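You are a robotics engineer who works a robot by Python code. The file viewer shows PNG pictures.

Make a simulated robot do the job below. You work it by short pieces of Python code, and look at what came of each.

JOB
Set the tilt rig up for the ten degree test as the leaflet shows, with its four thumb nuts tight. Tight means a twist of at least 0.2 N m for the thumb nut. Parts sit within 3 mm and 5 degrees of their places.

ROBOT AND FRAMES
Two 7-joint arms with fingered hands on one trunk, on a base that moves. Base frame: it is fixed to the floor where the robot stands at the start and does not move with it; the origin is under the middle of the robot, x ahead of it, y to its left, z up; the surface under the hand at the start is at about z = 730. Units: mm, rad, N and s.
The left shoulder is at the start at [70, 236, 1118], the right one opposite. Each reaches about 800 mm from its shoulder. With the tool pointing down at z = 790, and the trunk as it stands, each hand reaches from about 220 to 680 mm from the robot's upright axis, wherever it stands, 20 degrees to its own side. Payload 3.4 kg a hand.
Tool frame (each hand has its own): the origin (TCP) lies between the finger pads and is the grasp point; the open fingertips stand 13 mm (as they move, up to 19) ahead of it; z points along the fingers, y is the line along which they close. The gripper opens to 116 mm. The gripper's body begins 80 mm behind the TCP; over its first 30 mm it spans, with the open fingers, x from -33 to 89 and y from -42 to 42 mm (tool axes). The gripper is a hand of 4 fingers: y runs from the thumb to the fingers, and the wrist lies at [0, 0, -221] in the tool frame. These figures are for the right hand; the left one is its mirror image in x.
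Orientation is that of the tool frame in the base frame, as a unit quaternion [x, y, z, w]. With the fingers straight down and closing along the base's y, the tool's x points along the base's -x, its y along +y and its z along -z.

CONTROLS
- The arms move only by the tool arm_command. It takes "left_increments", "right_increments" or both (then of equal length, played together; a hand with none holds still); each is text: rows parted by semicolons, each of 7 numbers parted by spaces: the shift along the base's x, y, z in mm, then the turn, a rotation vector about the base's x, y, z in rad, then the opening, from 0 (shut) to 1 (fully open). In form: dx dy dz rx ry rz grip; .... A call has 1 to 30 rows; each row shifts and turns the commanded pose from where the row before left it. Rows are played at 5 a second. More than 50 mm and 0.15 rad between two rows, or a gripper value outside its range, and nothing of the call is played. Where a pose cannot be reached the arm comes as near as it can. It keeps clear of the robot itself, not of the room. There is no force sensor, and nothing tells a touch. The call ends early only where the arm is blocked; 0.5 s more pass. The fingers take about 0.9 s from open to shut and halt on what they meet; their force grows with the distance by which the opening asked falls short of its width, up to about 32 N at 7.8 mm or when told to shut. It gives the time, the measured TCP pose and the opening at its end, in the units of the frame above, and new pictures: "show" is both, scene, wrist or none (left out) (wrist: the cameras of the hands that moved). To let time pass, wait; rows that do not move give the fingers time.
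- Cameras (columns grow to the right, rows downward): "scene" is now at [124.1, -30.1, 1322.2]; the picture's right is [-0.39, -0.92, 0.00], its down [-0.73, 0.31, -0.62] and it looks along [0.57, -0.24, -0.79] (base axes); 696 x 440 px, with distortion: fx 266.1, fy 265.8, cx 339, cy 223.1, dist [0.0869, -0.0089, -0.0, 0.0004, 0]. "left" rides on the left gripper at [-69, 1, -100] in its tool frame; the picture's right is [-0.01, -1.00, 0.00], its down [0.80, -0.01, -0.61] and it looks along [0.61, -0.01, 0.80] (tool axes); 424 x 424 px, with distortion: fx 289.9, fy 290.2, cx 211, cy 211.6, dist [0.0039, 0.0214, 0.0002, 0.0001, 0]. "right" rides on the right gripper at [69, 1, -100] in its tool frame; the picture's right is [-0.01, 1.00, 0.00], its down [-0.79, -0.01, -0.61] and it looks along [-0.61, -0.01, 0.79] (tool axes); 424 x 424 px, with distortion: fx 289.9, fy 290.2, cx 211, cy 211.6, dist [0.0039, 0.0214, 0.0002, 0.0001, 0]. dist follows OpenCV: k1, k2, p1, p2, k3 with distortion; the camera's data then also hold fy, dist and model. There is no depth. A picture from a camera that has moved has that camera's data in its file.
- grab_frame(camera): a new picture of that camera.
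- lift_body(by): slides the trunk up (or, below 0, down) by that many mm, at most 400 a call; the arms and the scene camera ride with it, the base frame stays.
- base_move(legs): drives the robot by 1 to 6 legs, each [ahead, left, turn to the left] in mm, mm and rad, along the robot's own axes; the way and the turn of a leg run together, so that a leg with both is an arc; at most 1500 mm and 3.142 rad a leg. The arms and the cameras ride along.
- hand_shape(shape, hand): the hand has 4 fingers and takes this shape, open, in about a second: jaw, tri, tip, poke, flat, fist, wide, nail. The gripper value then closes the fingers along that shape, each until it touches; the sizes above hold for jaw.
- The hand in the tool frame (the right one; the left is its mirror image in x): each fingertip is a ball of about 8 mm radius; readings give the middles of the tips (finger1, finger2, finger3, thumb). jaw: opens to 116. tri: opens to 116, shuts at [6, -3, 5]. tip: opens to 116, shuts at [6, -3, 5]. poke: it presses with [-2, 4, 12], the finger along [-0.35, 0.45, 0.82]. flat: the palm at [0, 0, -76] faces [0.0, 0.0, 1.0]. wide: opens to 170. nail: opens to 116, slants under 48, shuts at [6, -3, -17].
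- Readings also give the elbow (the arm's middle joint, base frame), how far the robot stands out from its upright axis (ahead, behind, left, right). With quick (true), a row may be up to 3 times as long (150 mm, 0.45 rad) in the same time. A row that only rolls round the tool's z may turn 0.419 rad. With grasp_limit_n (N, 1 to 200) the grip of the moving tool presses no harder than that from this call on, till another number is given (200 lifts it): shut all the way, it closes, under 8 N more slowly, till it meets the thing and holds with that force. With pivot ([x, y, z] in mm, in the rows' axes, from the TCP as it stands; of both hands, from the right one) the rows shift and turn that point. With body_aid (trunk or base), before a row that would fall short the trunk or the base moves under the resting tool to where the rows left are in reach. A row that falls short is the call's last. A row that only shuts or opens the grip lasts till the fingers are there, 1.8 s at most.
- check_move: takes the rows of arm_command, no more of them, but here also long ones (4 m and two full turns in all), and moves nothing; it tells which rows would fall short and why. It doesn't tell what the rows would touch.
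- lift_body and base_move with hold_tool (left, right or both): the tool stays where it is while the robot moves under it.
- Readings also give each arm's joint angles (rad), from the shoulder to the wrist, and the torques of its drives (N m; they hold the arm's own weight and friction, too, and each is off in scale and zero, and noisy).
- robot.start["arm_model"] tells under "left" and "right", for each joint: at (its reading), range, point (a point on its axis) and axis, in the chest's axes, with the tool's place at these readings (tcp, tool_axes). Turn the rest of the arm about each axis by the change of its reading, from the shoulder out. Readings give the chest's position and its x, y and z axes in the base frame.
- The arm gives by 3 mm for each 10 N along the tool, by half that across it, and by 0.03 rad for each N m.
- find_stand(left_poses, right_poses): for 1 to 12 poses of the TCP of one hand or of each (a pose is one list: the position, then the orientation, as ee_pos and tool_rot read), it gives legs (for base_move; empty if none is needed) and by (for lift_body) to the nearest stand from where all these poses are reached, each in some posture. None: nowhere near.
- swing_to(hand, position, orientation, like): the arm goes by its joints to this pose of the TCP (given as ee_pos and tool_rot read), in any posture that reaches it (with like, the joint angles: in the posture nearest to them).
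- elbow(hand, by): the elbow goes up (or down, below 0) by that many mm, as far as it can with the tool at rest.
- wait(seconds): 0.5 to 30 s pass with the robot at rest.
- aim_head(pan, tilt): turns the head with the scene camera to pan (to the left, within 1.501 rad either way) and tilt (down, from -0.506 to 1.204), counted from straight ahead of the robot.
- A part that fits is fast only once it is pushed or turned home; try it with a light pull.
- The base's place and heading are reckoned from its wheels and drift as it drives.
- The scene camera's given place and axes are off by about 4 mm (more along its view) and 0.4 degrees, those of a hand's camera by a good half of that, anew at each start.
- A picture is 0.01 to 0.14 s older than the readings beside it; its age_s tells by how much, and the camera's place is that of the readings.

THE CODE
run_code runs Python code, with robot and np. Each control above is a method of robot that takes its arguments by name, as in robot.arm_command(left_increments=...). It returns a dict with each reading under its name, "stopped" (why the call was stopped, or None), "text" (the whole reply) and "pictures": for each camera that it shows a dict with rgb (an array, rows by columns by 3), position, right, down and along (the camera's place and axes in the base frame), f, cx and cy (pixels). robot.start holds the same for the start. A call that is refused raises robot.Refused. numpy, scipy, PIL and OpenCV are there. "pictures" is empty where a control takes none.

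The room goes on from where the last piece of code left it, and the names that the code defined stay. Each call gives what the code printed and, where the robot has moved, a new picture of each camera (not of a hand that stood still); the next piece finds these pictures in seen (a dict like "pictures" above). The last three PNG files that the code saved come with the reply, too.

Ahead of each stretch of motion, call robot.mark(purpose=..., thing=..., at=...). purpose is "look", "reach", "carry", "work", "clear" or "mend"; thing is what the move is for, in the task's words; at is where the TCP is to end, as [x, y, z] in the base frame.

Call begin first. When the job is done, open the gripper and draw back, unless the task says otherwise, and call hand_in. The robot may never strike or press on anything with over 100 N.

Request:
begin()

```text
The code runs in /workdir/runs/start0.
clock: 0.0
left_ee_pos: [540.9, 181.8, 987.8]
left_tool_rot: [-0.001, 1.0, 0.0, 0.0]
left_finger_gap: 115.9
left_shape: jaw
left_fingertips: [[-18.7, 65.7, 5.0], [19.3, 65.5, 4.7], [18.3, -65.4, 4.3], [-18.7, -65.6, 5.4]]
left_joint angles: [1.508, 0.579, -1.185, 1.391, -1.691, 1.904, -0.791]
left_joint torques: [10.76, 0.28, 3.8, 1.57, 0.28, -0.02, 0.24]
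left_elbow: [315.0, 366.1, 1115.5]
right_ee_pos: [454.6, -219.2, 1049.0]
right_tool_rot: [0.0, 1.0, 0.0, -0.001]
right_finger_gap: 116.1
right_shape: jaw
right_fingertips: [[19.5, 66.2, 5.0], [-18.7, 65.3, 4.5], [-19.0, -66.2, 4.9], [19.1, -65.3, 5.3]]
right_joint angles: [1.62, 0.848, -1.15, 1.765, -1.443, 2.011, 2.522]
right_joint torques: [11.71, 0.43, 5.86, -0.34, 0.01, 0.04, -0.01]
right_elbow: [268.5, -425.9, 1141.8]
trunk travel left (down, up): [-625.0, 315.0]
robot x, y, heading: [-0.3, -1.8, 0.0]
stands out: [637.0, 263.0, 439.0, 498.0]
chest position: [4.2, -1.7, 1118.5]
chest axes: [[1.0, 0.0, -0.0032], [0.0, 1.0, 0.0003], [0.0032, -0.0003, 1.0]]
head pan, tilt: [-0.403, 0.904]
at 0 s; pictures: scene, right, left
```

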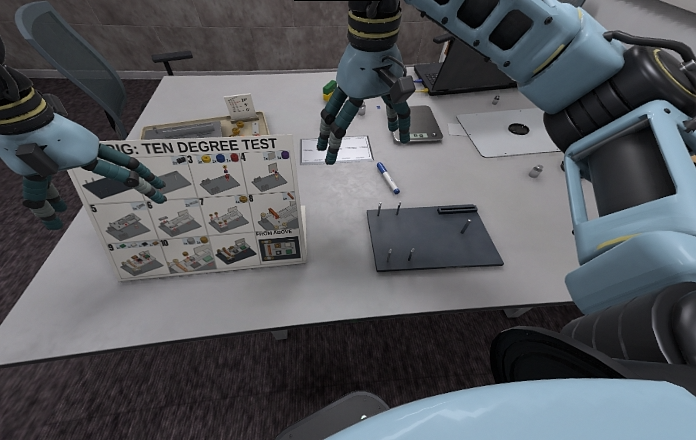

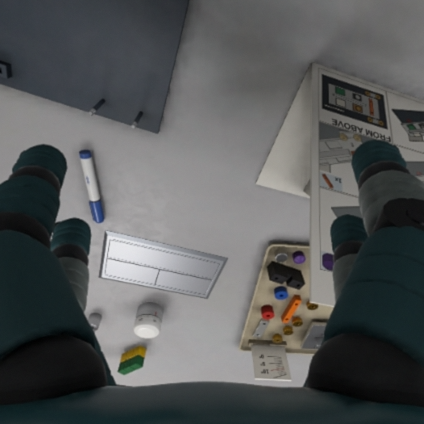

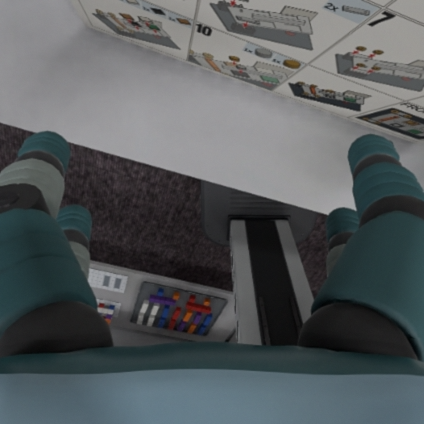

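```python
from PIL import Image
import cv2, json
st=robot.start
print(st.keys())
print({k:(v if k not in ('pictures','text') else '...') for k,v in st.items()})
for k,p in st['pictures'].items():
    print(k,{a:b for a,b in p.items() if a!='rgb'}, p['rgb'].shape)
def up(rgb,box=None,s=3,name='a.png'):
    im=Image.fromarray(rgb)
    if box: im=im.crop(box)
    im=im.resize((int(im.width*s),int(im.height*s)),Image.LANCZOS); im.save(name)
up(st['pictures']['scene']['rgb'],(60,80,330,300),5,'a.png')
up(st['pictures']['right']['rgb'],None,3,'b.png')
up(st['pictures']['left']['rgb'],None,3,'c.png')
```

```text
dict_keys(['stopped', 'text', 'clock', 'left_ee_pos', 'left_tool_rot', 'left_finger_gap', 'left_shape', 'left_fingertips', 'left_joint angles', 'left_joint torques', 'left_elbow', 'right_ee_pos', 'right_tool_rot', 'right_finger_gap', 'right_shape', 'right_fingertips', 'right_joint angles', 'right_joint torques', 'right_elbow', 'trunk travel left (down, up)', 'robot x, y, heading', 'stands out', 'chest position', 'chest axes', 'head pan, tilt', 'pictures', 'arm_model'])
{'stopped': None, 'text': '...', 'clock': 0.0, 'left_ee_pos': [540.9, 181.8, 987.8], 'left_tool_rot': [-0.001, 1.0, 0.0, 0.0], 'left_finger_gap': 115.9, 'left_shape': 'jaw', 'left_fingertips': [[-18.7, 65.7, 5.0], [19.3, 65.5, 4.7], [18.3, -65.4, 4.3], [-18.7, -65.6, 5.4]], 'left_joint angles': [1.508, 0.579, -1.185, 1.391, -1.691, 1.904, -0.791], 'left_joint torques': [10.76, 0.28, 3.8, 1.57, 0.28, -0.02, 0.24], 'left_elbow': [315.0, 366.1, 1115.5], 'right_ee_pos': [454.6, -219.2, 1049.0], 'right_tool_rot': [0.0, 1.0, 0.0, -0.001], 'right_finger_gap': 116.1, 'right_shape': 'jaw', 'right_fingertips': [[19.5, 66.2, 5.0], [-18.7, 65.3, 4.5], [-19.0, -66.2, 4.9], [19.1, -65.3, 5.3]], 'right_joint angles': [1.62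, 0.848, -1.15, 1.765, -1.443, 2.011, 2.522], 'right_joint torques': [11.71, 0.43, 5.86, -0.34, 0.01, 0.04, -0.01], 'right_elbow': [268.5, -425.9, 1141.8], 'trunk travel left (down, up)': [-625.0, 315.0], 'robot x, y, heading': [-0.3, -1.8, 0.0], 'stands out': [637.0, 263.0, 439.0, 498.0], 'chest position': [4.2, -1.7, 1118.5], 'chest axes': [[1.0, 0.0, -0.0032], [0.0, 1.0, 0.0003], [0.0032, -0.0003, 1.0]], 'head pan, tilt': [-0.403, 0.904], 'pictures': '...', 'arm_model': {'left': {'at': [1.50849, 0.58032, -1.18578, 1.39155, -1.69192, 1.90398, -0.79046], 'range': [[-1.15192, 2.96706], [-0.40143, 2.56563], [-2.56563, 2.56563], [0.03491, 2.51327], [-2.86234, 2.86234], [-2.00713, 2.00713], [-3.00197, 3.00197]], 'point': [[66.5, 169.5, 0.3], [66.5, 236.4, 0.2], [134.9, 281.4, -3.8], [310.0, 364.1, -3.4], [395.9, 319.0, 25.5], [534.1, 181.8, 93.8], [534.4, 181.8, 38.8]], 'axis': [[0.0, -1.0, 0.0003], [0.0592, 0.0003, 0.9982], [-0.8348, -0.5483, 0.0496], [0.1507, -0.3144, -0.9373], [-0.6698, 0.6648, -0.3307], [0.7035, 0.7107, 0.0037], [-0.0054, 0.0001, 1.0]], 'slides': [False, False, False, False, False, False, False], 'tcp': [535.3, 181.7, -127.6], 'tool_axes': [[-1.0, 0.0, -0.0054], [0.0, 1.0, -0.0001], [0.0054, -0.0001, -1.0]]}, 'right': {'at': [1.62001, 0.84858, -1.15, 1.7647, -1.44304, 2.01097, 2.52235], 'range': [[-1.15192, 2.96706], [-0.40143, 2.56563], [-2.56563, 2.56563], [0.03491, 2.51327], [-2.86234, 2.86234], [-2.00713, 2.00713], [-3.00197, 3.00197]], 'point': [[66.4, -168.9, 0.3], [66.4, -235.8, 0.4], [120.6, -297.4, 3.2], [266.0, -423.7, 22.6], [339.0, -369.9, 67.7], [446.9, -217.9, 156.1], [447.2, -217.9, 101.1]], 'axis': [[0.0, -1.0, 0.0003], [0.0524, -0.0003, -0.9986], [0.6602, -0.7503, 0.0349], [-0.3539, -0.2698, 0.8955], [0.5229, 0.7368, 0.4286], [-0.8142,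 0.5805, -0.0047], [0.0054, -0.0005, -1.0]], 'slides': [False, False, False, False, False, False, False], 'tcp': [448.1, -218.0, -65.3], 'tool_axes': [[-1.0, 0.0002, -0.0054], [0.0002, 1.0, -0.0005], [0.0054, -0.0005, -1.0]]}}}
scene {'position': array([ 124.1,  -30.1, 1322.2]), 'right': array([-0.3916, -0.9201,  0.001 ]), 'down': array([-0.7255,  0.3081, -0.6154]), 'along': array([ 0.5659, -0.2417, -0.7882]), 'f': 266.1, 'cx': 339.0, 'cy': 223.1, 'fy': 265.8, 'dist': array([ 0.0869, -0.0089, -0.    ,  0.0004,  0.    ]), 'model': 'radial', 'age_s': 0.045} (440, 696, 3)
right {'position': array([ 384.3, -218.4, 1149.3]), 'right': array([ 1.04e-02,  1.00e+00, -2.00e-04]), 'down': array([ 0.7954, -0.0081,  0.606 ]), 'along': array([ 0.606 , -0.0064, -0.7954]), 'f': 289.9, 'cx': 211.0, 'cy': 211.6, 'fy': 290.2, 'dist': array([0.0039, 0.0214, 0.0002, 0.0001, 0.    ]), 'model': 'radial', 'age_s': 0.036} (424, 424, 3)
left {'position': array([ 611.8,  182.2, 1087.1]), 'right': array([ 8.1e-03, -1.0e+00,  1.0e-04]), 'down': array([-0.7937, -0.0063,  0.6082]), 'along': array([-0.6082, -0.005 , -0.7938]), 'f': 289.9, 'cx': 211.0, 'cy': 211.6, 'fy': 290.2, 'dist': array([0.0039, 0.0214, 0.0002, 0.0001, 0.    ]), 'model': 'radial', 'age_s': 0.023} (424, 424, 3)
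at 0 s; pictures: a.png, b.png, c.png
```

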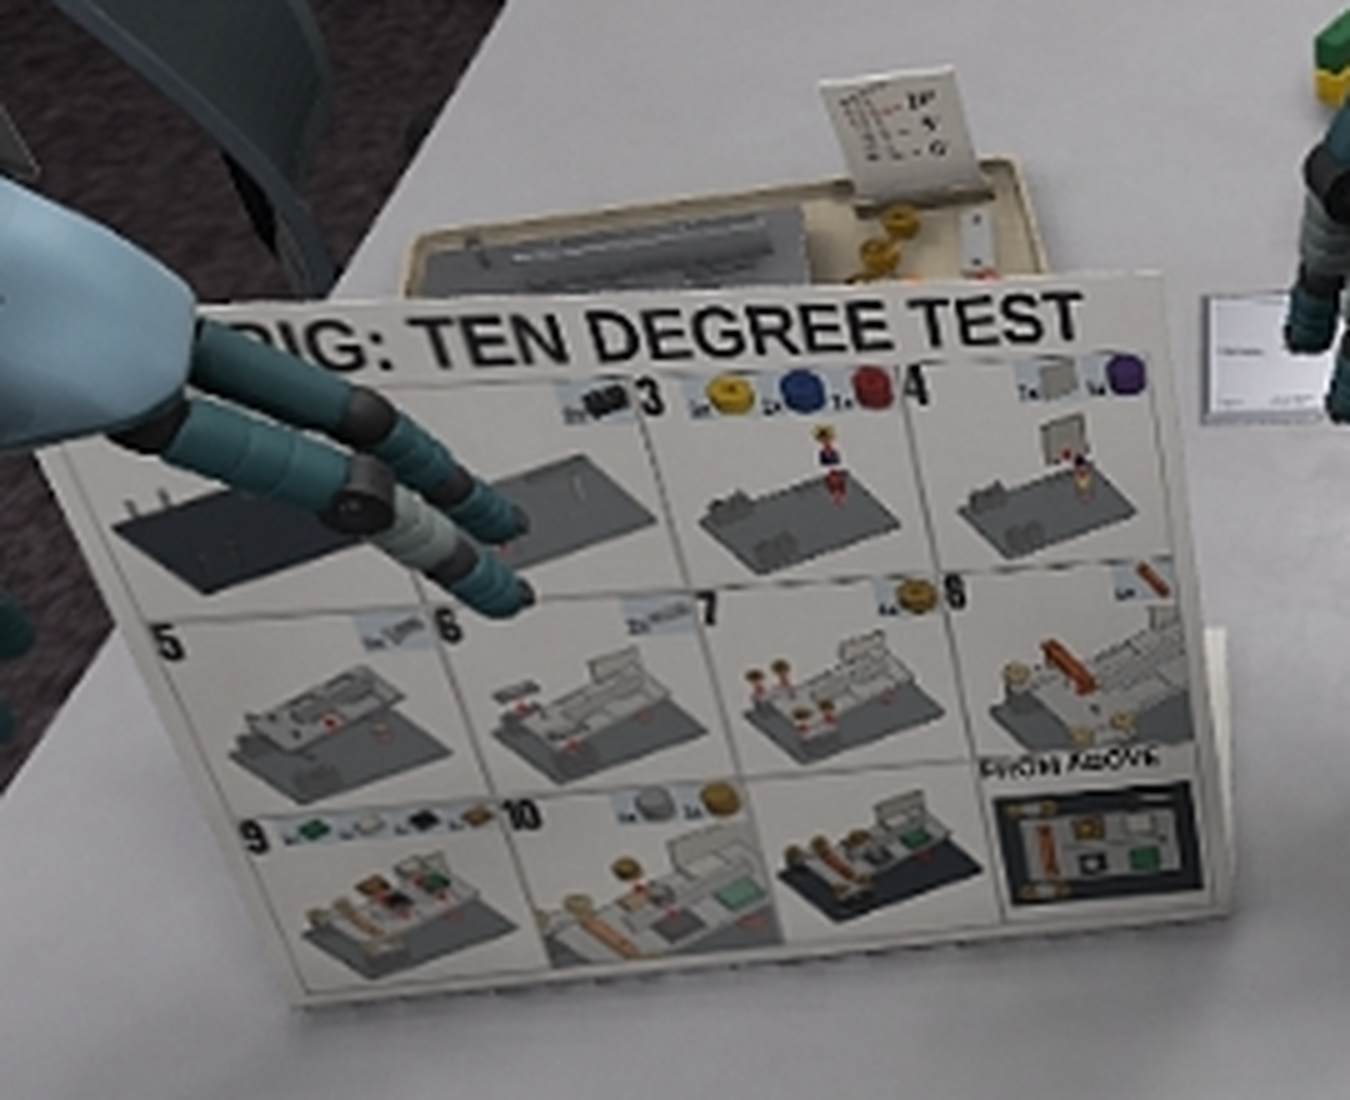

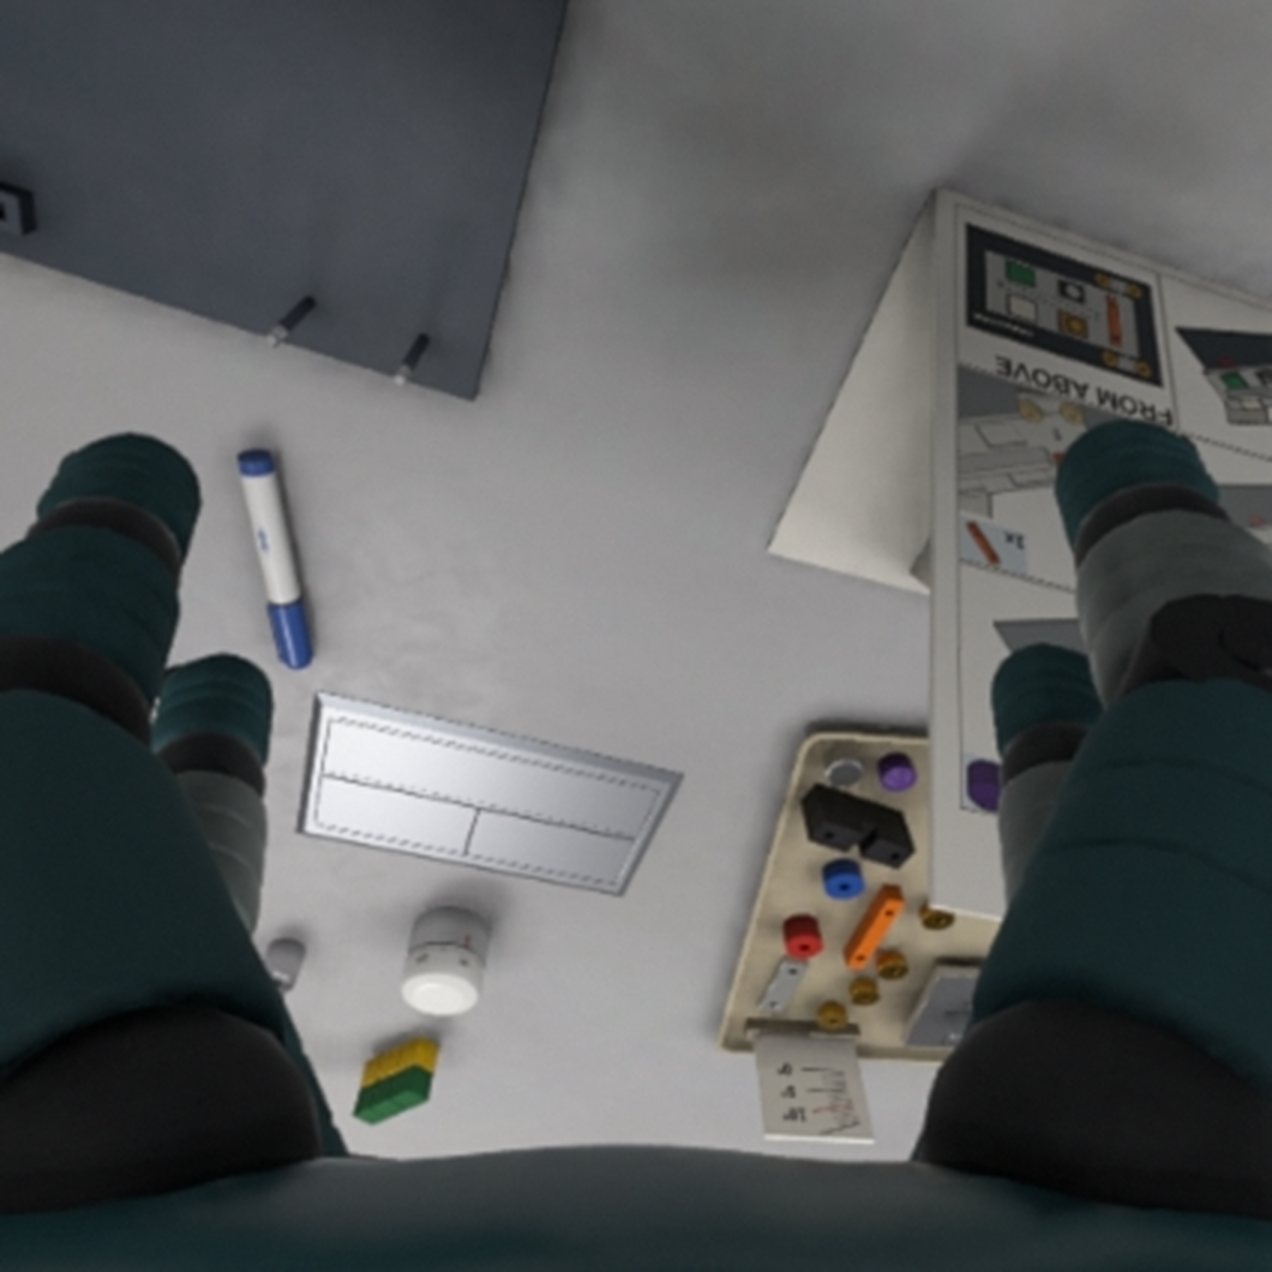

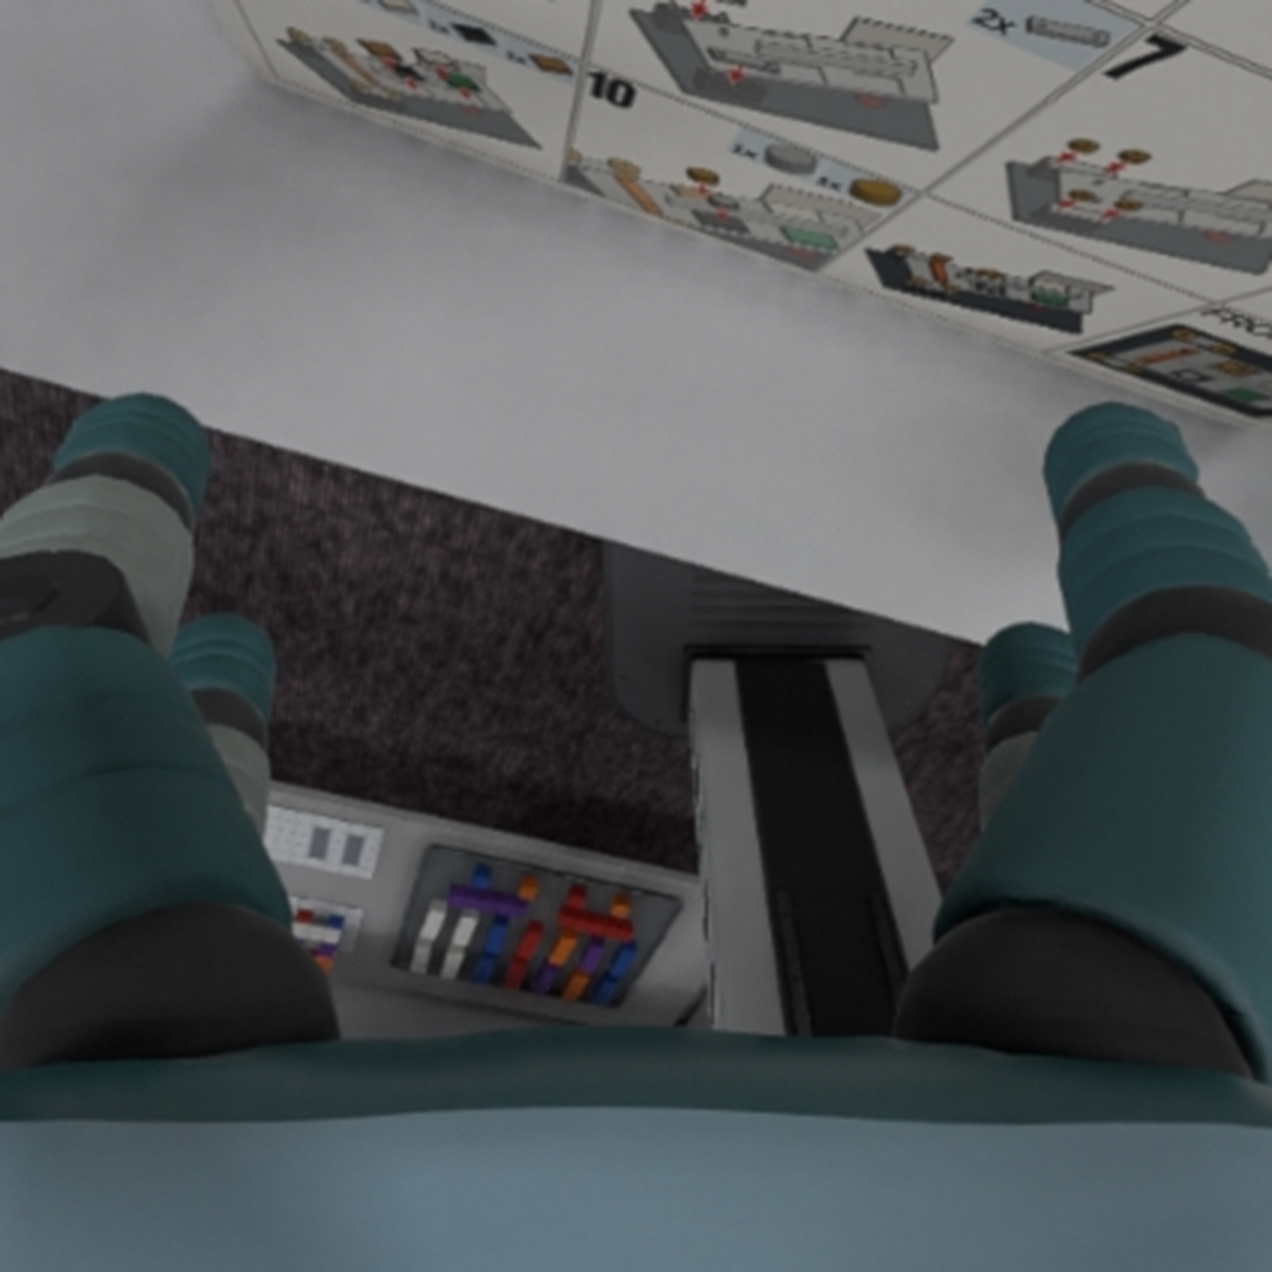

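```python
from scipy.spatial.transform import Rotation as Rot
np.set_printoptions(precision=1,suppress=True,linewidth=160)
def KD(p):
    K=np.array([[p['f'],0,p['cx']],[0,p.get('fy',p['f']),p['cy']],[0,0,1.]]); return K,np.array(p['dist'],float)
def RC(p): return np.array([p['right'],p['down'],p['along']],float)
def ray(p,uv):
    K,D=KD(p)
    n=cv2.undistortPointsIter(np.array(uv,float).reshape(-1,1,2),K,D,None,None,(3,50,1e-9)).reshape(-1,2)
    d=np.c_[n,np.ones(len(n))]@RC(p)
    return d/np.linalg.norm(d,axis=1,keepdims=True)
def onz(p,uv,z):
    d=ray(p,uv); o=np.array(p['position'],float)
    t=(z-o[2])/d[:,2]
    return o+d*t[:,None]
def proj(p,P):
    K,D=KD(p); P=np.array(P,float).reshape(-1,3)
    c=(P-np.array(p['position']))@RC(p).T
    uv,_=cv2.projectPoints(c,np.zeros(3),np.zeros(3),K,D)
    return uv.reshape(-1,2)
def tri(obs):
    A=np.zeros((3,3));b=np.zeros(3)
    for p,uv in obs:
        d=ray(p,[uv])[0];M=np.eye(3)-np.outer(d,d);A+=M;b+=M@np.array(p['position'])
    X=np.linalg.solve(A,b)
    return X,[float(np.linalg.norm(proj(p,X)[0]-uv)) for p,uv in obs]
S0=st['pictures']['scene'];R0=st['pictures']['right'];L0=st['pictures']['left']
print('plate',onz(S0,[(367,210),(476,205),(503,264),(376,271)],736))
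print('plate R',onz(R0,[(158,133),(189,0)],736))
print('leaflet bottom',onz(S0,[(120,281),(305,263)],730))
print('leaflet R',onz(R0,[(312,63),(256,184)],730))
print('tray',onz(S0,[(143,127),(262,111)],740),onz(R0,[(268,245),(240,349)],740))
print('table edge',onz(S0,[(0,365),(280,329),(560,303),(165,76),(60,240),(330,70)],730))
print(tri([(S0,(292.5,134)),(R0,(310,302))]))
print(tri([(S0,(305,263)),(R0,(312,63))]))
print(tri([(S0,(367,210)),(R0,(158,133))]))
print(tri([(S0,(250,93.5)),(R0,(254,380))]))
up(S0['rgb'],(340,170,540,300),6,'a.png')
```

```text
plate [[ 557.6 -303.6  736. ]
 [ 451.5 -599.7  736. ]
 [ 273.4 -526.8  736. ]
 [ 373.  -234.8  736. ]]
plate R [[ 551.8 -298.9  736. ]
 [ 394.2 -243.8  736. ]]
leaflet bottom [[590.7 320.  730. ]
 [465.3 -82.8 730. ]]
leaflet R [[ 461.8  -87.6  730. ]
 [ 645.8 -144.9  730. ]]
tray [[1225.1  270.9  740. ]
 [1188.3 -147.9  740. ]] [[ 778.8 -111.7  740. ]
 [1174.3 -146.4  740. ]]
table edge [[ 487.9  494.4  730. ]
 [ 335.2   15.7  730. ]
 [ 156.1 -569.6  730. ]
 [1638.7  183.6  730. ]
 [ 773.5  454.   730. ]
 [1442.3 -543.7  730. ]]
(array([ 606.8, -132.7,  995.5]), [1.6769960397640815, 3.8561631469106903])
(array([464.2, -84.8, 727.7]), [1.0946761823763536, 2.1572027943483003])
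(array([ 544.8, -295.5,  753.4]), [0.017661251490844396, 0.03992901681298943])
(array([1164.9, -118.6,  823.8]), [0.09711638852843693, 0.16139787071032072])
at 0 s; pictures: a.png
```

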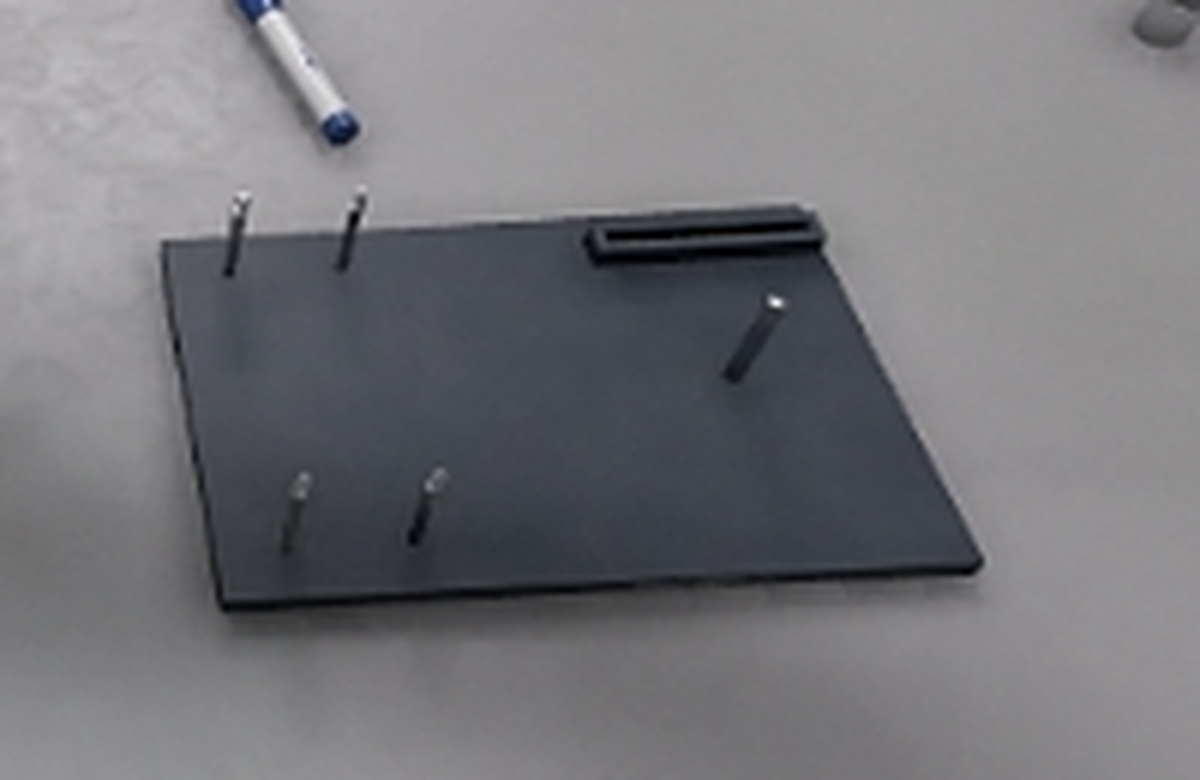

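```python
robot.mark(purpose="look",thing="the tray of parts and the room beside the desk",at=[540.9,181.8,987.8])
r=robot.aim_head(pan=0.75,tilt=0.65)
S1=r['pictures']['scene']
print(r['text'])
up(S1['rgb'],None,2,'a.png')
```

```text
clock: 1.8
left_ee_pos: [541.0, 182.1, 987.7]
left_tool_rot: [-0.001, 1.0, 0.0, 0.0]
left_finger_gap: 115.9
left_shape: jaw
left_fingertips: [[-18.7, 65.7, 5.0], [19.3, 65.5, 4.7], [18.3, -65.4, 4.3], [-18.7, -65.6, 5.4]]
left_joint angles: [1.508, 0.579, -1.187, 1.389, -1.691, 1.904, -0.792]
left_joint torques: [10.73, 0.51, 3.85, 1.57, 0.28, -0.01, 0.23]
left_elbow: [312.8, 364.3, 1113.2]
right_ee_pos: [454.8, -218.9, 1048.9]
right_tool_rot: [0.0, 1.0, 0.0, -0.001]
right_finger_gap: 116.1
right_shape: jaw
right_fingertips: [[19.5, 66.2, 5.0], [-18.7, 65.3, 4.5], [-19.0, -66.2, 4.9], [19.1, -65.3, 5.3]]
right_joint angles: [1.62, 0.846, -1.15, 1.763, -1.443, 2.011, 2.522]
right_joint torques: [11.65, 0.54, 5.85, -0.3, 0.02, 0.04, -0.01]
right_elbow: [268.5, -425.9, 1141.8]
trunk travel left (down, up): [-625.0, 315.0]
robot x, y, heading: [-0.3, -1.8, 0.0]
stands out: [637.0, 263.0, 439.0, 498.0]
chest position: [4.3, -1.6, 1118.5]
chest axes: [[1.0, 0.0, -0.0032], [0.0, 1.0, 0.0002], [0.0032, -0.0002, 1.0]]
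head pan, tilt: [0.75, 0.649]
at 2 s; pictures: scene, a.png
```

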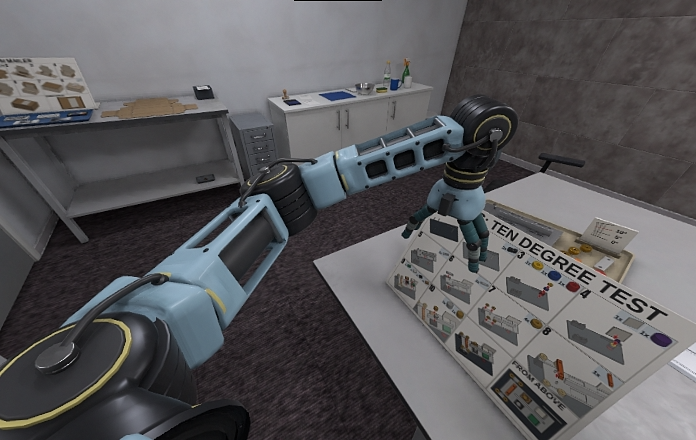

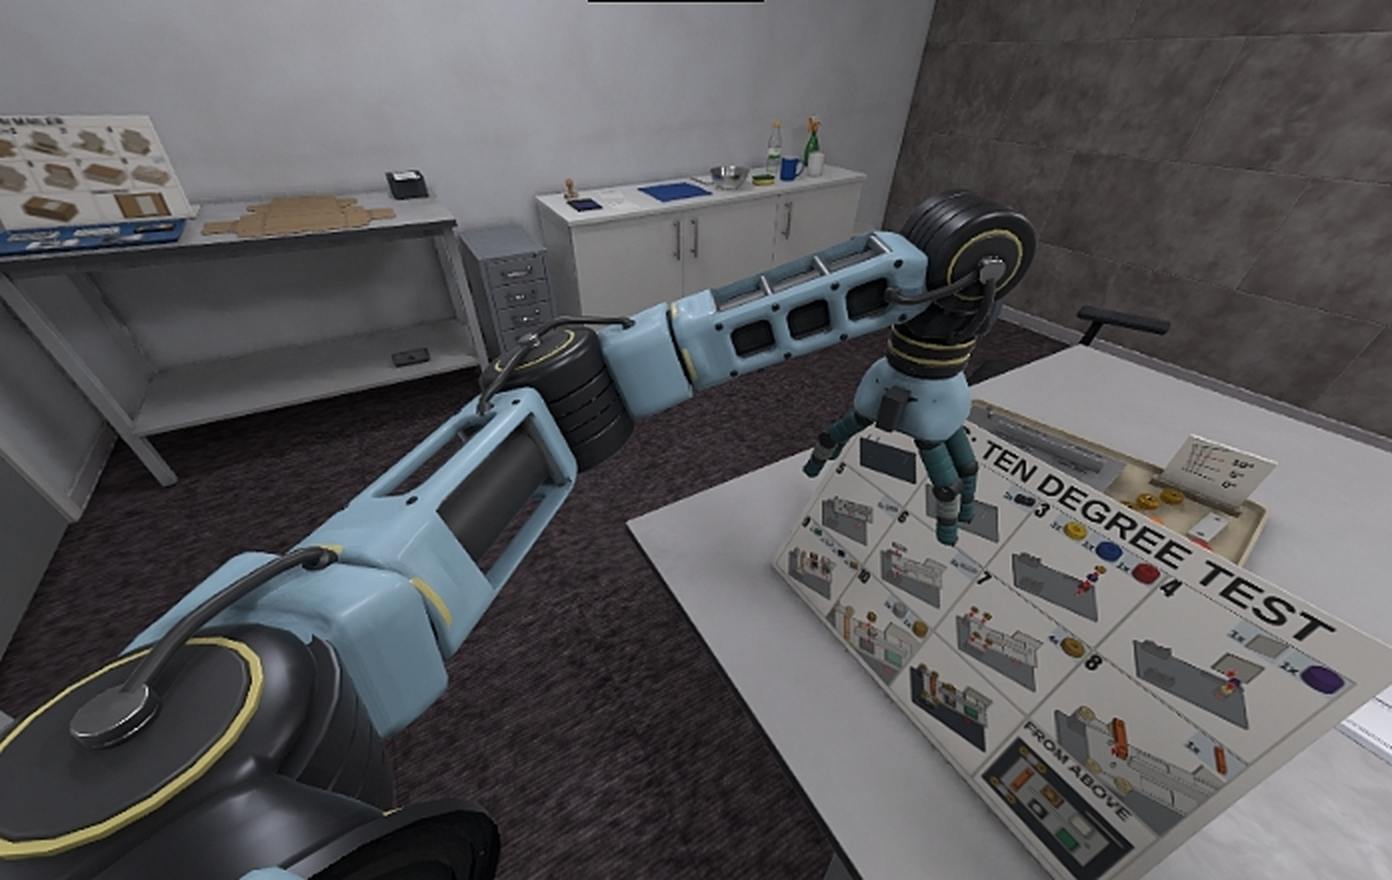

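```python
print({a:b for a,b in S1.items() if a!='rgb'})
print('table',onz(S1,[(313.5,262),(428,440),(541,173),(696,226),(400,226)],730))
print('floor',onz(S1,[(87,242),(40,260),(245,183),(500,155)],0))
print('leaflet bl',onz(S1,[(385.5,284)],730))
print('tray',onz(S1,[(633,256),(491,201)],745))
print(tri([(S1,(639,231)),(R0,(254,380))]))
# robot column, from left cam
print('base',onz(L0,[(204,230),(230,244),(300,240),(316,217)],200),onz(L0,[(230,219),(289,219)],220))
g=robot.grab_frame(camera='scene')
print(g.keys() if isinstance(g,dict) else g)
g2=robot.grab_frame(camera='scene')
print(np.abs(g['pictures']['scene']['rgb'].astype(int)-g2['pictures']['scene']['rgb']).mean())
up(S1['rgb'],(470,190,696,440),5,'a.png')
```

```text
{'position': array([ 118.4,   59.6, 1343.3]), 'right': array([ 0.7, -0.7, -0. ]), 'down': array([-0.4, -0.4, -0.8]), 'along': array([ 0.6,  0.5, -0.6]), 'f': 266.1, 'cx': 339.0, 'cy': 223.1, 'fy': 265.8, 'dist': array([ 0.1, -0. , -0. ,  0. ,  0. ]), 'model': 'radial', 'age_s': 0.016}
table [[ 501.2  530.   730. ]
 [ 346.1   56.8  730. ]
 [1644.9  175.8  730. ]
 [1512.5 -282.7  730. ]
 [ 847.8  431.2  730. ]]
floor [[   1.4 2447.     0. ]
 [-232.5 2438.8    0. ]
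 [1246.5 2435.6    0. ]
 [3687.8  775.     0. ]]
leaflet bl [[584.2 311.5 730. ]]
tray [[1167.5 -153.5  745. ]
 [1216.3  247.8  745. ]]
(array([1142.4, -122.1,  835.6]), [1.1560616723461394, 1.202132981874968])
base [[-161.9  204.2  200. ]
 [-239.1   95.1  200. ]
 [-213.7 -195.2  200. ]
 [ -91.1 -233.8  200. ]] [[ -87.8  103.4  220. ]
 [ -85.9 -123.2  220. ]]
dict_keys(['stopped', 'text', 'taken', 'pictures'])
0.8017186955764541
at 2 s; pictures: a.png
```

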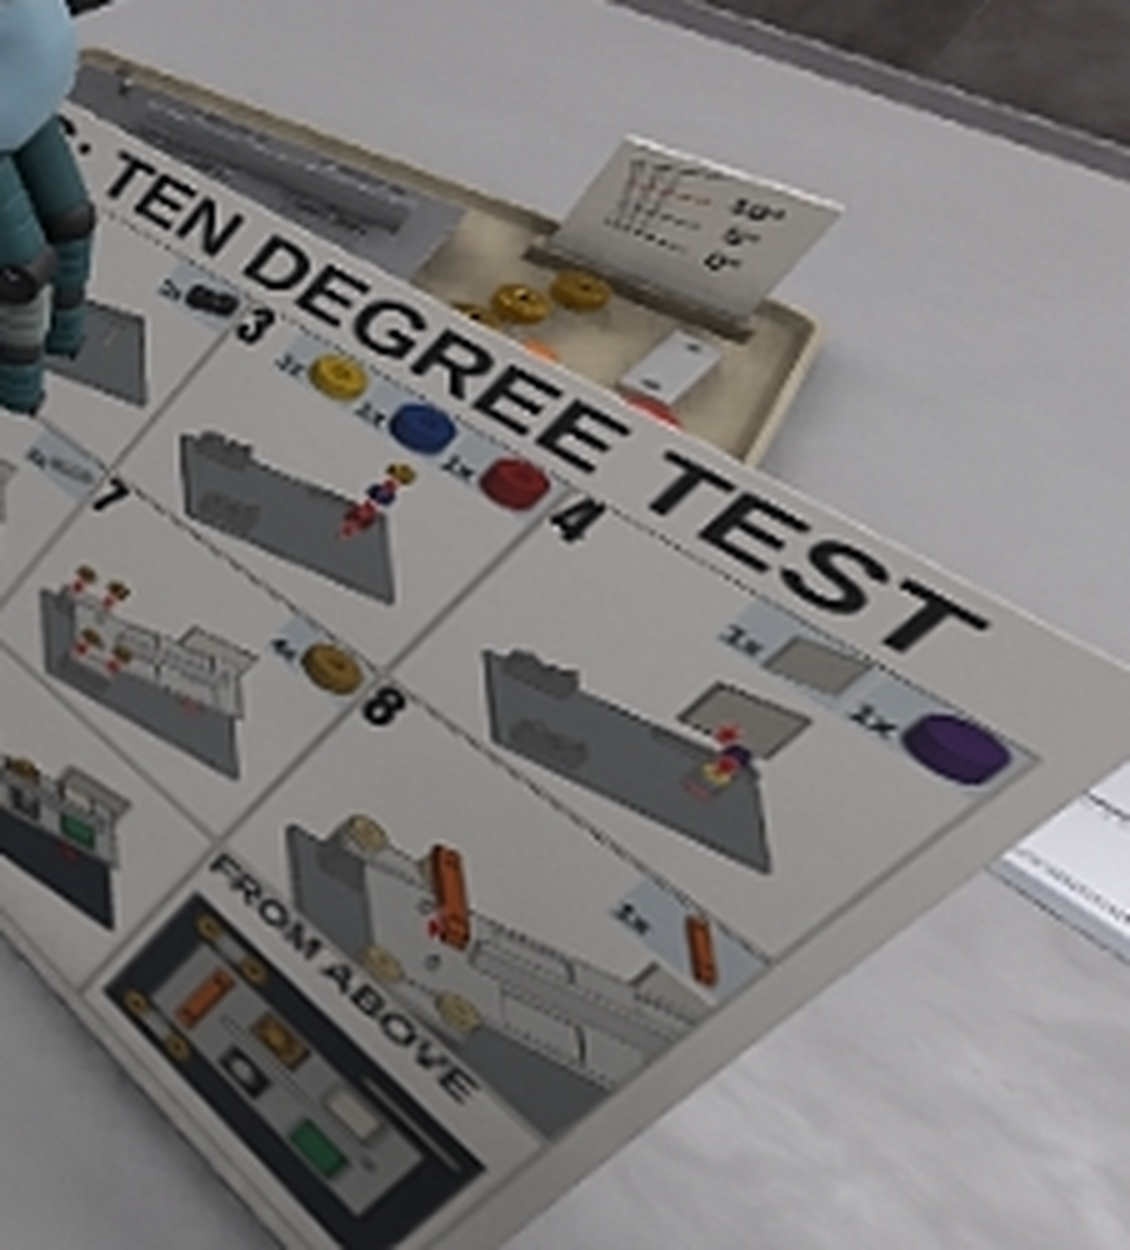

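```python
np.set_printoptions(precision=2,suppress=True,linewidth=170)
L=r
PSI=-0.304
def Rz(a): return Rot.from_rotvec([0,0,a])
def nt2b(n,t,z=0): return Rz(PSI).apply([n,t,z])
def b2nt(P): return Rz(-PSI).apply(np.array(P,float))
def pos(h): return np.array(L[h+'_ee_pos'],float)
def rot(h): return Rot.from_quat(L[h+'_tool_rot'])
def brief(hs=('left','right')):
    print('t',L['clock'],'stopped',L['stopped'],'base',L['robot x, y, heading'],'chest z',L['chest position'][2],'head',L['head pan, tilt'])
    for h in hs:
        print(' ',h,pos(h),'z',rot(h).as_matrix()[:,2].round(3),'y',rot(h).as_matrix()[:,1].round(3),'gap',L[h+'_finger_gap'],L[h+'_shape'],'q',L[h+'_joint angles'],'tau',L[h+'_joint torques'],'elb',L[h+'_elbow'])
def upd(r):
    global L
    L=r
    if r['stopped']: print('STOPPED',r['stopped'])
    return r
DOWN=Rot.from_quat([0,1,0,0])
GR={'left':1.0,'right':1.0}
def path_rows(p0,R0_,g0,wps,vmax=45,wmax=0.14,rnd=30,ease=True,vend=None):
    # wps: list of dict(p,R,g,v) ; returns absolute samples
    P=[np.array(p0,float)];Rs=[R0_];G=[g0];V=[]
    for w in wps:
        P.append(np.array(w['p'],float) if w.get('p') is not None else P[-1]);Rs.append(w['R'] if w.get('R') is not None else Rs[-1]);G.append(w['g'] if w.get('g') is not None else G[-1]);V.append(w.get('v',vmax))
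    # dense, time-parametrised (in rows)
    T=[0]
    for i in range(len(wps)):
        d=np.linalg.norm(P[i+1]-P[i]);a=(Rs[i+1]*Rs[i].inv()).magnitude()
        T.append(T[-1]+max(d/V[i],a/wmax,abs(G[i+1]-G[i])/0.25,wps[i].get('n',0),1e-3))
    T=np.array(T);dt=0.02
    w=1.6 if ease else 0.02
    ts=np.arange(-w,T[-1]+w+dt,dt);tc=np.clip(ts,0,T[-1])
    Pd=np.stack([np.interp(tc,T,[p[k] for p in P]) for k in range(3)],1);Gd=np.interp(tc,T,G)
    inc=[np.zeros(3)]
    for i in range(len(wps)): inc.append((Rs[i+1]*Rs[i].inv()).as_rotvec())
    from scipy.ndimage import uniform_filter1d as uf
    k=max(1,int(w/dt))
    Ps=uf(Pd,k,axis=0,mode='nearest');ts_s=uf(tc,k,mode='nearest')
    tot=T[-1]+w;N=max(1,int(np.ceil(tot-1e-6)))
    out=[]
    for j in range(1,N+1):
        t=-w/2+tot*j/N
        p=np.array([np.interp(t,ts,Ps[:,q]) for q in range(3)]);tt=np.interp(t,ts,ts_s)
        if j==N: p=P[-1];tt=T[-1]
        i=min(np.searchsorted(T,tt,side='right')-1,len(wps)-1);f=(tt-T[i])/(T[i+1]-T[i])
        out.append((p,Rot.from_rotvec(inc[i+1]*f)*Rs[i],float(np.interp(tt,T,G))))
    return out
def to_rows(p0,R0_,S):
    rows=[];p=np.array(p0,float);R=R0_
    for q,Q,g in S:
        rows.append(np.r_[q-p,(Q*R.inv()).as_rotvec(),g]);p=q;R=Q
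    return rows
def txt(rows): return '; '.join(' '.join('%.4f'%x for x in r) for r in rows)
def plan(h,wps,**k):
    return to_rows(pos(h),rot(h),path_rows(pos(h),rot(h),GR[h],wps,**k))
def play(left=None,right=None,show=None,**kw):
    n=max(len(left or []),len(right or []))
    d={}
    for h,rows in (('left',left),('right',right)):
        if rows:
            rows=list(rows)+[np.r_[np.zeros(6),rows[-1][6]]]*(n-len(rows));d[h]=rows
    nc=int(np.ceil(n/30));sz=int(np.ceil(n/nc))
    for c in range(0,n,sz):
        a={h+'_increments':txt(rows[c:c+sz]) for h,rows in d.items()}
        if show and c+sz>=n: a['show']=show
        r=upd(robot.arm_command(**a,**kw))
        for h,rows in d.items(): GR[h]=float(rows[min(c+sz,n)-1][6])
        if r['stopped']: 
            print(r['text'][:600]);break
    return r
def chk(left=None,right=None):
    a={}
    for h,rows in (('left',left),('right',right)):
        if rows:
            if len(rows)>30:
                rr=[];R=None
                for i in range(0,len(rows),2):
                    s=rows[i:i+2];R=Rot.identity()
                    for x in s:R=Rot.from_rotvec(x[3:6])*R
                    rr.append(np.r_[sum(x[:3] for x in s),R.as_rotvec(),s[-1][6]])
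                rows=rr
            c=robot.check_move(**{h+'_increments':txt(rows)})
            print(h,c['text'][:900])
def leg_to(n,t,hd,frm=None):
    # arc leg that ends at table coords (n,t), heading hd relative to desk
    x,y,th=frm if frm is not None else L['robot x, y, heading']
    T=nt2b(n,t);dth=(hd+PSI-th+np.pi)%(2*np.pi)-np.pi
    d=Rz(-th).apply([T[0]-x,T[1]-y,0])
    if abs(dth)>1e-4: d=Rz(-dth/2).apply(d)*(dth/2)/np.sin(dth/2)
    return [float(d[0]),float(d[1]),float(dth)],(T[0],T[1],th+dth)
# kinematics
AM=st['arm_model']
def fk(h,q):
    m=AM[h];R=np.eye(3);p=np.zeros(3);pts=[];axs=[]
    for i in range(7):
        a=np.array(m['axis'][i]);a=a/np.linalg.norm(a);c=np.array(m['point'][i])
        pts.append(R@c+p);axs.append(R@a)
        Ri=Rot.from_rotvec(a*(q[i]-m['at'][i])).as_matrix()
        p=R@(c-Ri@c)+p;R=R@Ri
    return R@np.array(m['tcp'])+p,R@np.array(m['tool_axes']).T,np.array(pts),np.array(axs)
for h in ('left','right'):
    p,R,pts,ax=fk(h,L[h+'_joint angles']);print(p+np.array(L['chest position']),pos(h))
print(b2nt(onz(R0,[(281,257),(299,257),(286,275),(281,293),(268,312),(291,309),(261,328),(312,305),(297,321),(288,331),(277,338),(268,343)],742)))
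print(b2nt([[587,315,730],[464,-85,730],[607,-133,995],[646,-145,730],[501,530,730],[1645,176,730]]))
print(b2nt(onz(S0,[(280,335),(515,312)],20)))
print(b2nt(onz(S0,[(367,210),(476,205),(503,264),(376,271)],736)))
```

```text
[539.57 179.93 990.19] [541.  182.1 987.7]
[ 452.62 -218.85 1053.23] [ 454.8 -218.9 1048.9]
[[ 797.86  163.75  742.  ]
 [ 787.39  198.2   742.  ]
 [ 844.46  197.15  742.  ]
 [ 903.12  213.07  742.  ]
 [ 978.52  214.4   742.  ]
 [ 951.45  261.53  742.  ]
 [1047.37  225.19  742.  ]
 [ 922.81  301.18  742.  ]
 [ 992.41  297.96  742.  ]
 [1039.89  296.62  742.  ]
 [1078.95  283.81  742.  ]
 [1109.06  271.28  742.  ]]
[[ 465.79  476.27  730.  ]
 [ 468.17   57.79  730.  ]
 [ 618.98   54.8   995.  ]
 [ 659.78   55.02  730.  ]
 [ 319.38  655.67  730.  ]
 [1516.89  660.34  730.  ]]
[[ 513.78  242.28   20.  ]
 [ 521.66 -874.55   20.  ]]
[[ 622.95 -122.75  736.  ]
 [ 610.31 -437.04  736.  ]
 [ 418.54 -420.78  736.  ]
 [ 426.23 -112.38  736.  ]]
at 2 s; pictures: none, as the robot has not moved
```

```python
robot.mark(purpose="look",thing="the leaflet",at=list(nt2b(432,165,927)))
lg,_=leg_to(-30,384,0)
r=upd(robot.base_move(legs=[lg]));brief()
Rlook=Rz(PSI)*Rot.from_rotvec([0,-np.radians(20),0])*DOWN
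print(Rlook.as_matrix())
rows=plan('right',[dict(p=nt2b(432,160,927),R=Rlook)])
chk(right=rows)
```

```text
t 4.1 stopped None base [91.2, 376.5, -0.314] chest z 1117.7 head [0.75, 0.649]
  left [661.3 387.7 987.3] z [-0. -0. -1.] y [ 0.31  0.95 -0.  ] gap 115.9 jaw q [1.51, 0.578, -1.187, 1.389, -1.691, 1.906, -0.791] tau [10.9, -0.79, 3.85, 1.55, 0.28, -0.02, 0.23] elb [499.6, 630.4, 1113.7]
  right [ 453.4   35.1 1051.4] z [-0.01 -0.   -1.  ] y [ 0.31  0.95 -0.01] gap 116.1 jaw q [1.62, 0.85, -1.15, 1.765, -1.442, 2.011, 2.52] tau [11.26, 1.12, 5.94, -0.59, -0.04, 0.05, -0.05] elb [212.1, -106.8, 1137.9]
[[-0.9   0.3   0.33]
 [ 0.28  0.95 -0.1 ]
 [-0.34 -0.   -0.94]]
right every row is in reach
right fingertips at the last pose, as now bent (base frame): [[463.0, 89.0, 915.0], [497.0, 78.0, 928.0], [457.0, -48.0, 928.0], [423.0, -37.0, 915.0]]
at 4 s; pictures: scene, right, left
```

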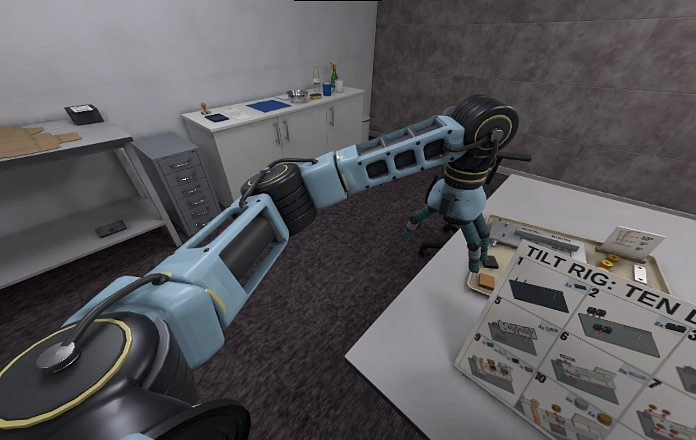

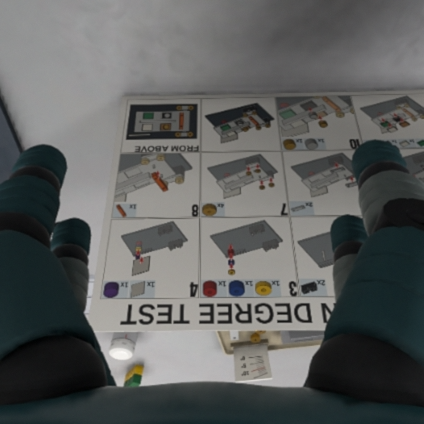

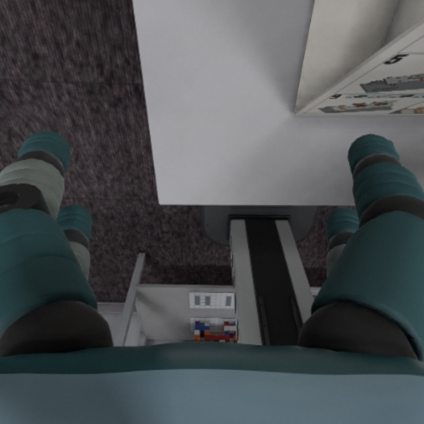

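```python
Ra=seen['right'];Sa=seen['scene']
def grab(cam,n=6):
    ps=[robot.grab_frame(camera=cam)['pictures'][cam] for i in range(n)]
    p=dict(ps[-1]);p['rgb']=np.clip(np.mean([q['rgb'] for q in ps],0)+.5,0,255).astype(np.uint8);return p
def rectify(p,O,U,V,w,h,s,name=None,gain=1.0):
    u,v=np.meshgrid(np.arange(int(w*s))/s,np.arange(int(h*s))/s)
    P=np.array(O)+u[...,None]*np.array(U)+v[...,None]*np.array(V)
    c=(P.reshape(-1,3)-np.array(p['position']))@RC(p).T
    x=c[:,0]/c[:,2];y=c[:,1]/c[:,2];r2=x*x+y*y;k=p['dist'];f=1+k[0]*r2+k[1]*r2*r2+k[4]*r2**3
    xd=x*f+2*k[2]*x*y+k[3]*(r2+2*x*x);yd=y*f+k[2]*(r2+2*y*y)+2*k[3]*x*y
    mx=(xd*p['f']+p['cx']).reshape(u.shape).astype(np.float32);my=(yd*p['fy']+p['cy']).reshape(u.shape).astype(np.float32)
    bad=((c[:,2]<1)|(r2>4)).reshape(u.shape);mx[bad]=-10
    im=cv2.remap(p['rgb'],mx,my,cv2.INTER_CUBIC)
    im=np.clip(im.astype(float)*gain,0,255).astype(np.uint8)
    if name: Image.fromarray(im).save(name)
    return im
r=play(right=rows,show='wrist');brief(['right'])
Rb=grab('right')
O=nt2b(619,476,990);U=nt2b(0,-1,0);V=nt2b(-0.5,0,-0.866)
rectify(Rb,O+U*180,U,V,250,305,5,'a.png',1.5)
```

```text
t 5.7 stopped None base [91.0, 376.1, -0.312] chest z 1118.6 head [0.75, 0.649]
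  right [460.6  21.1 924.3] z [ 0.33 -0.1  -0.94] y [0.3  0.95 0.  ] gap 116.1 jaw q [1.36, 1.14, -1.286, 2.189, -1.89, 1.508, 2.588] tau [9.0, 1.73, 6.3, 0.41, -0.17, -0.1, -0.01] elb [138.4, -133.6, 1095.6]
at 6 s; pictures: scene, right, a.png
```

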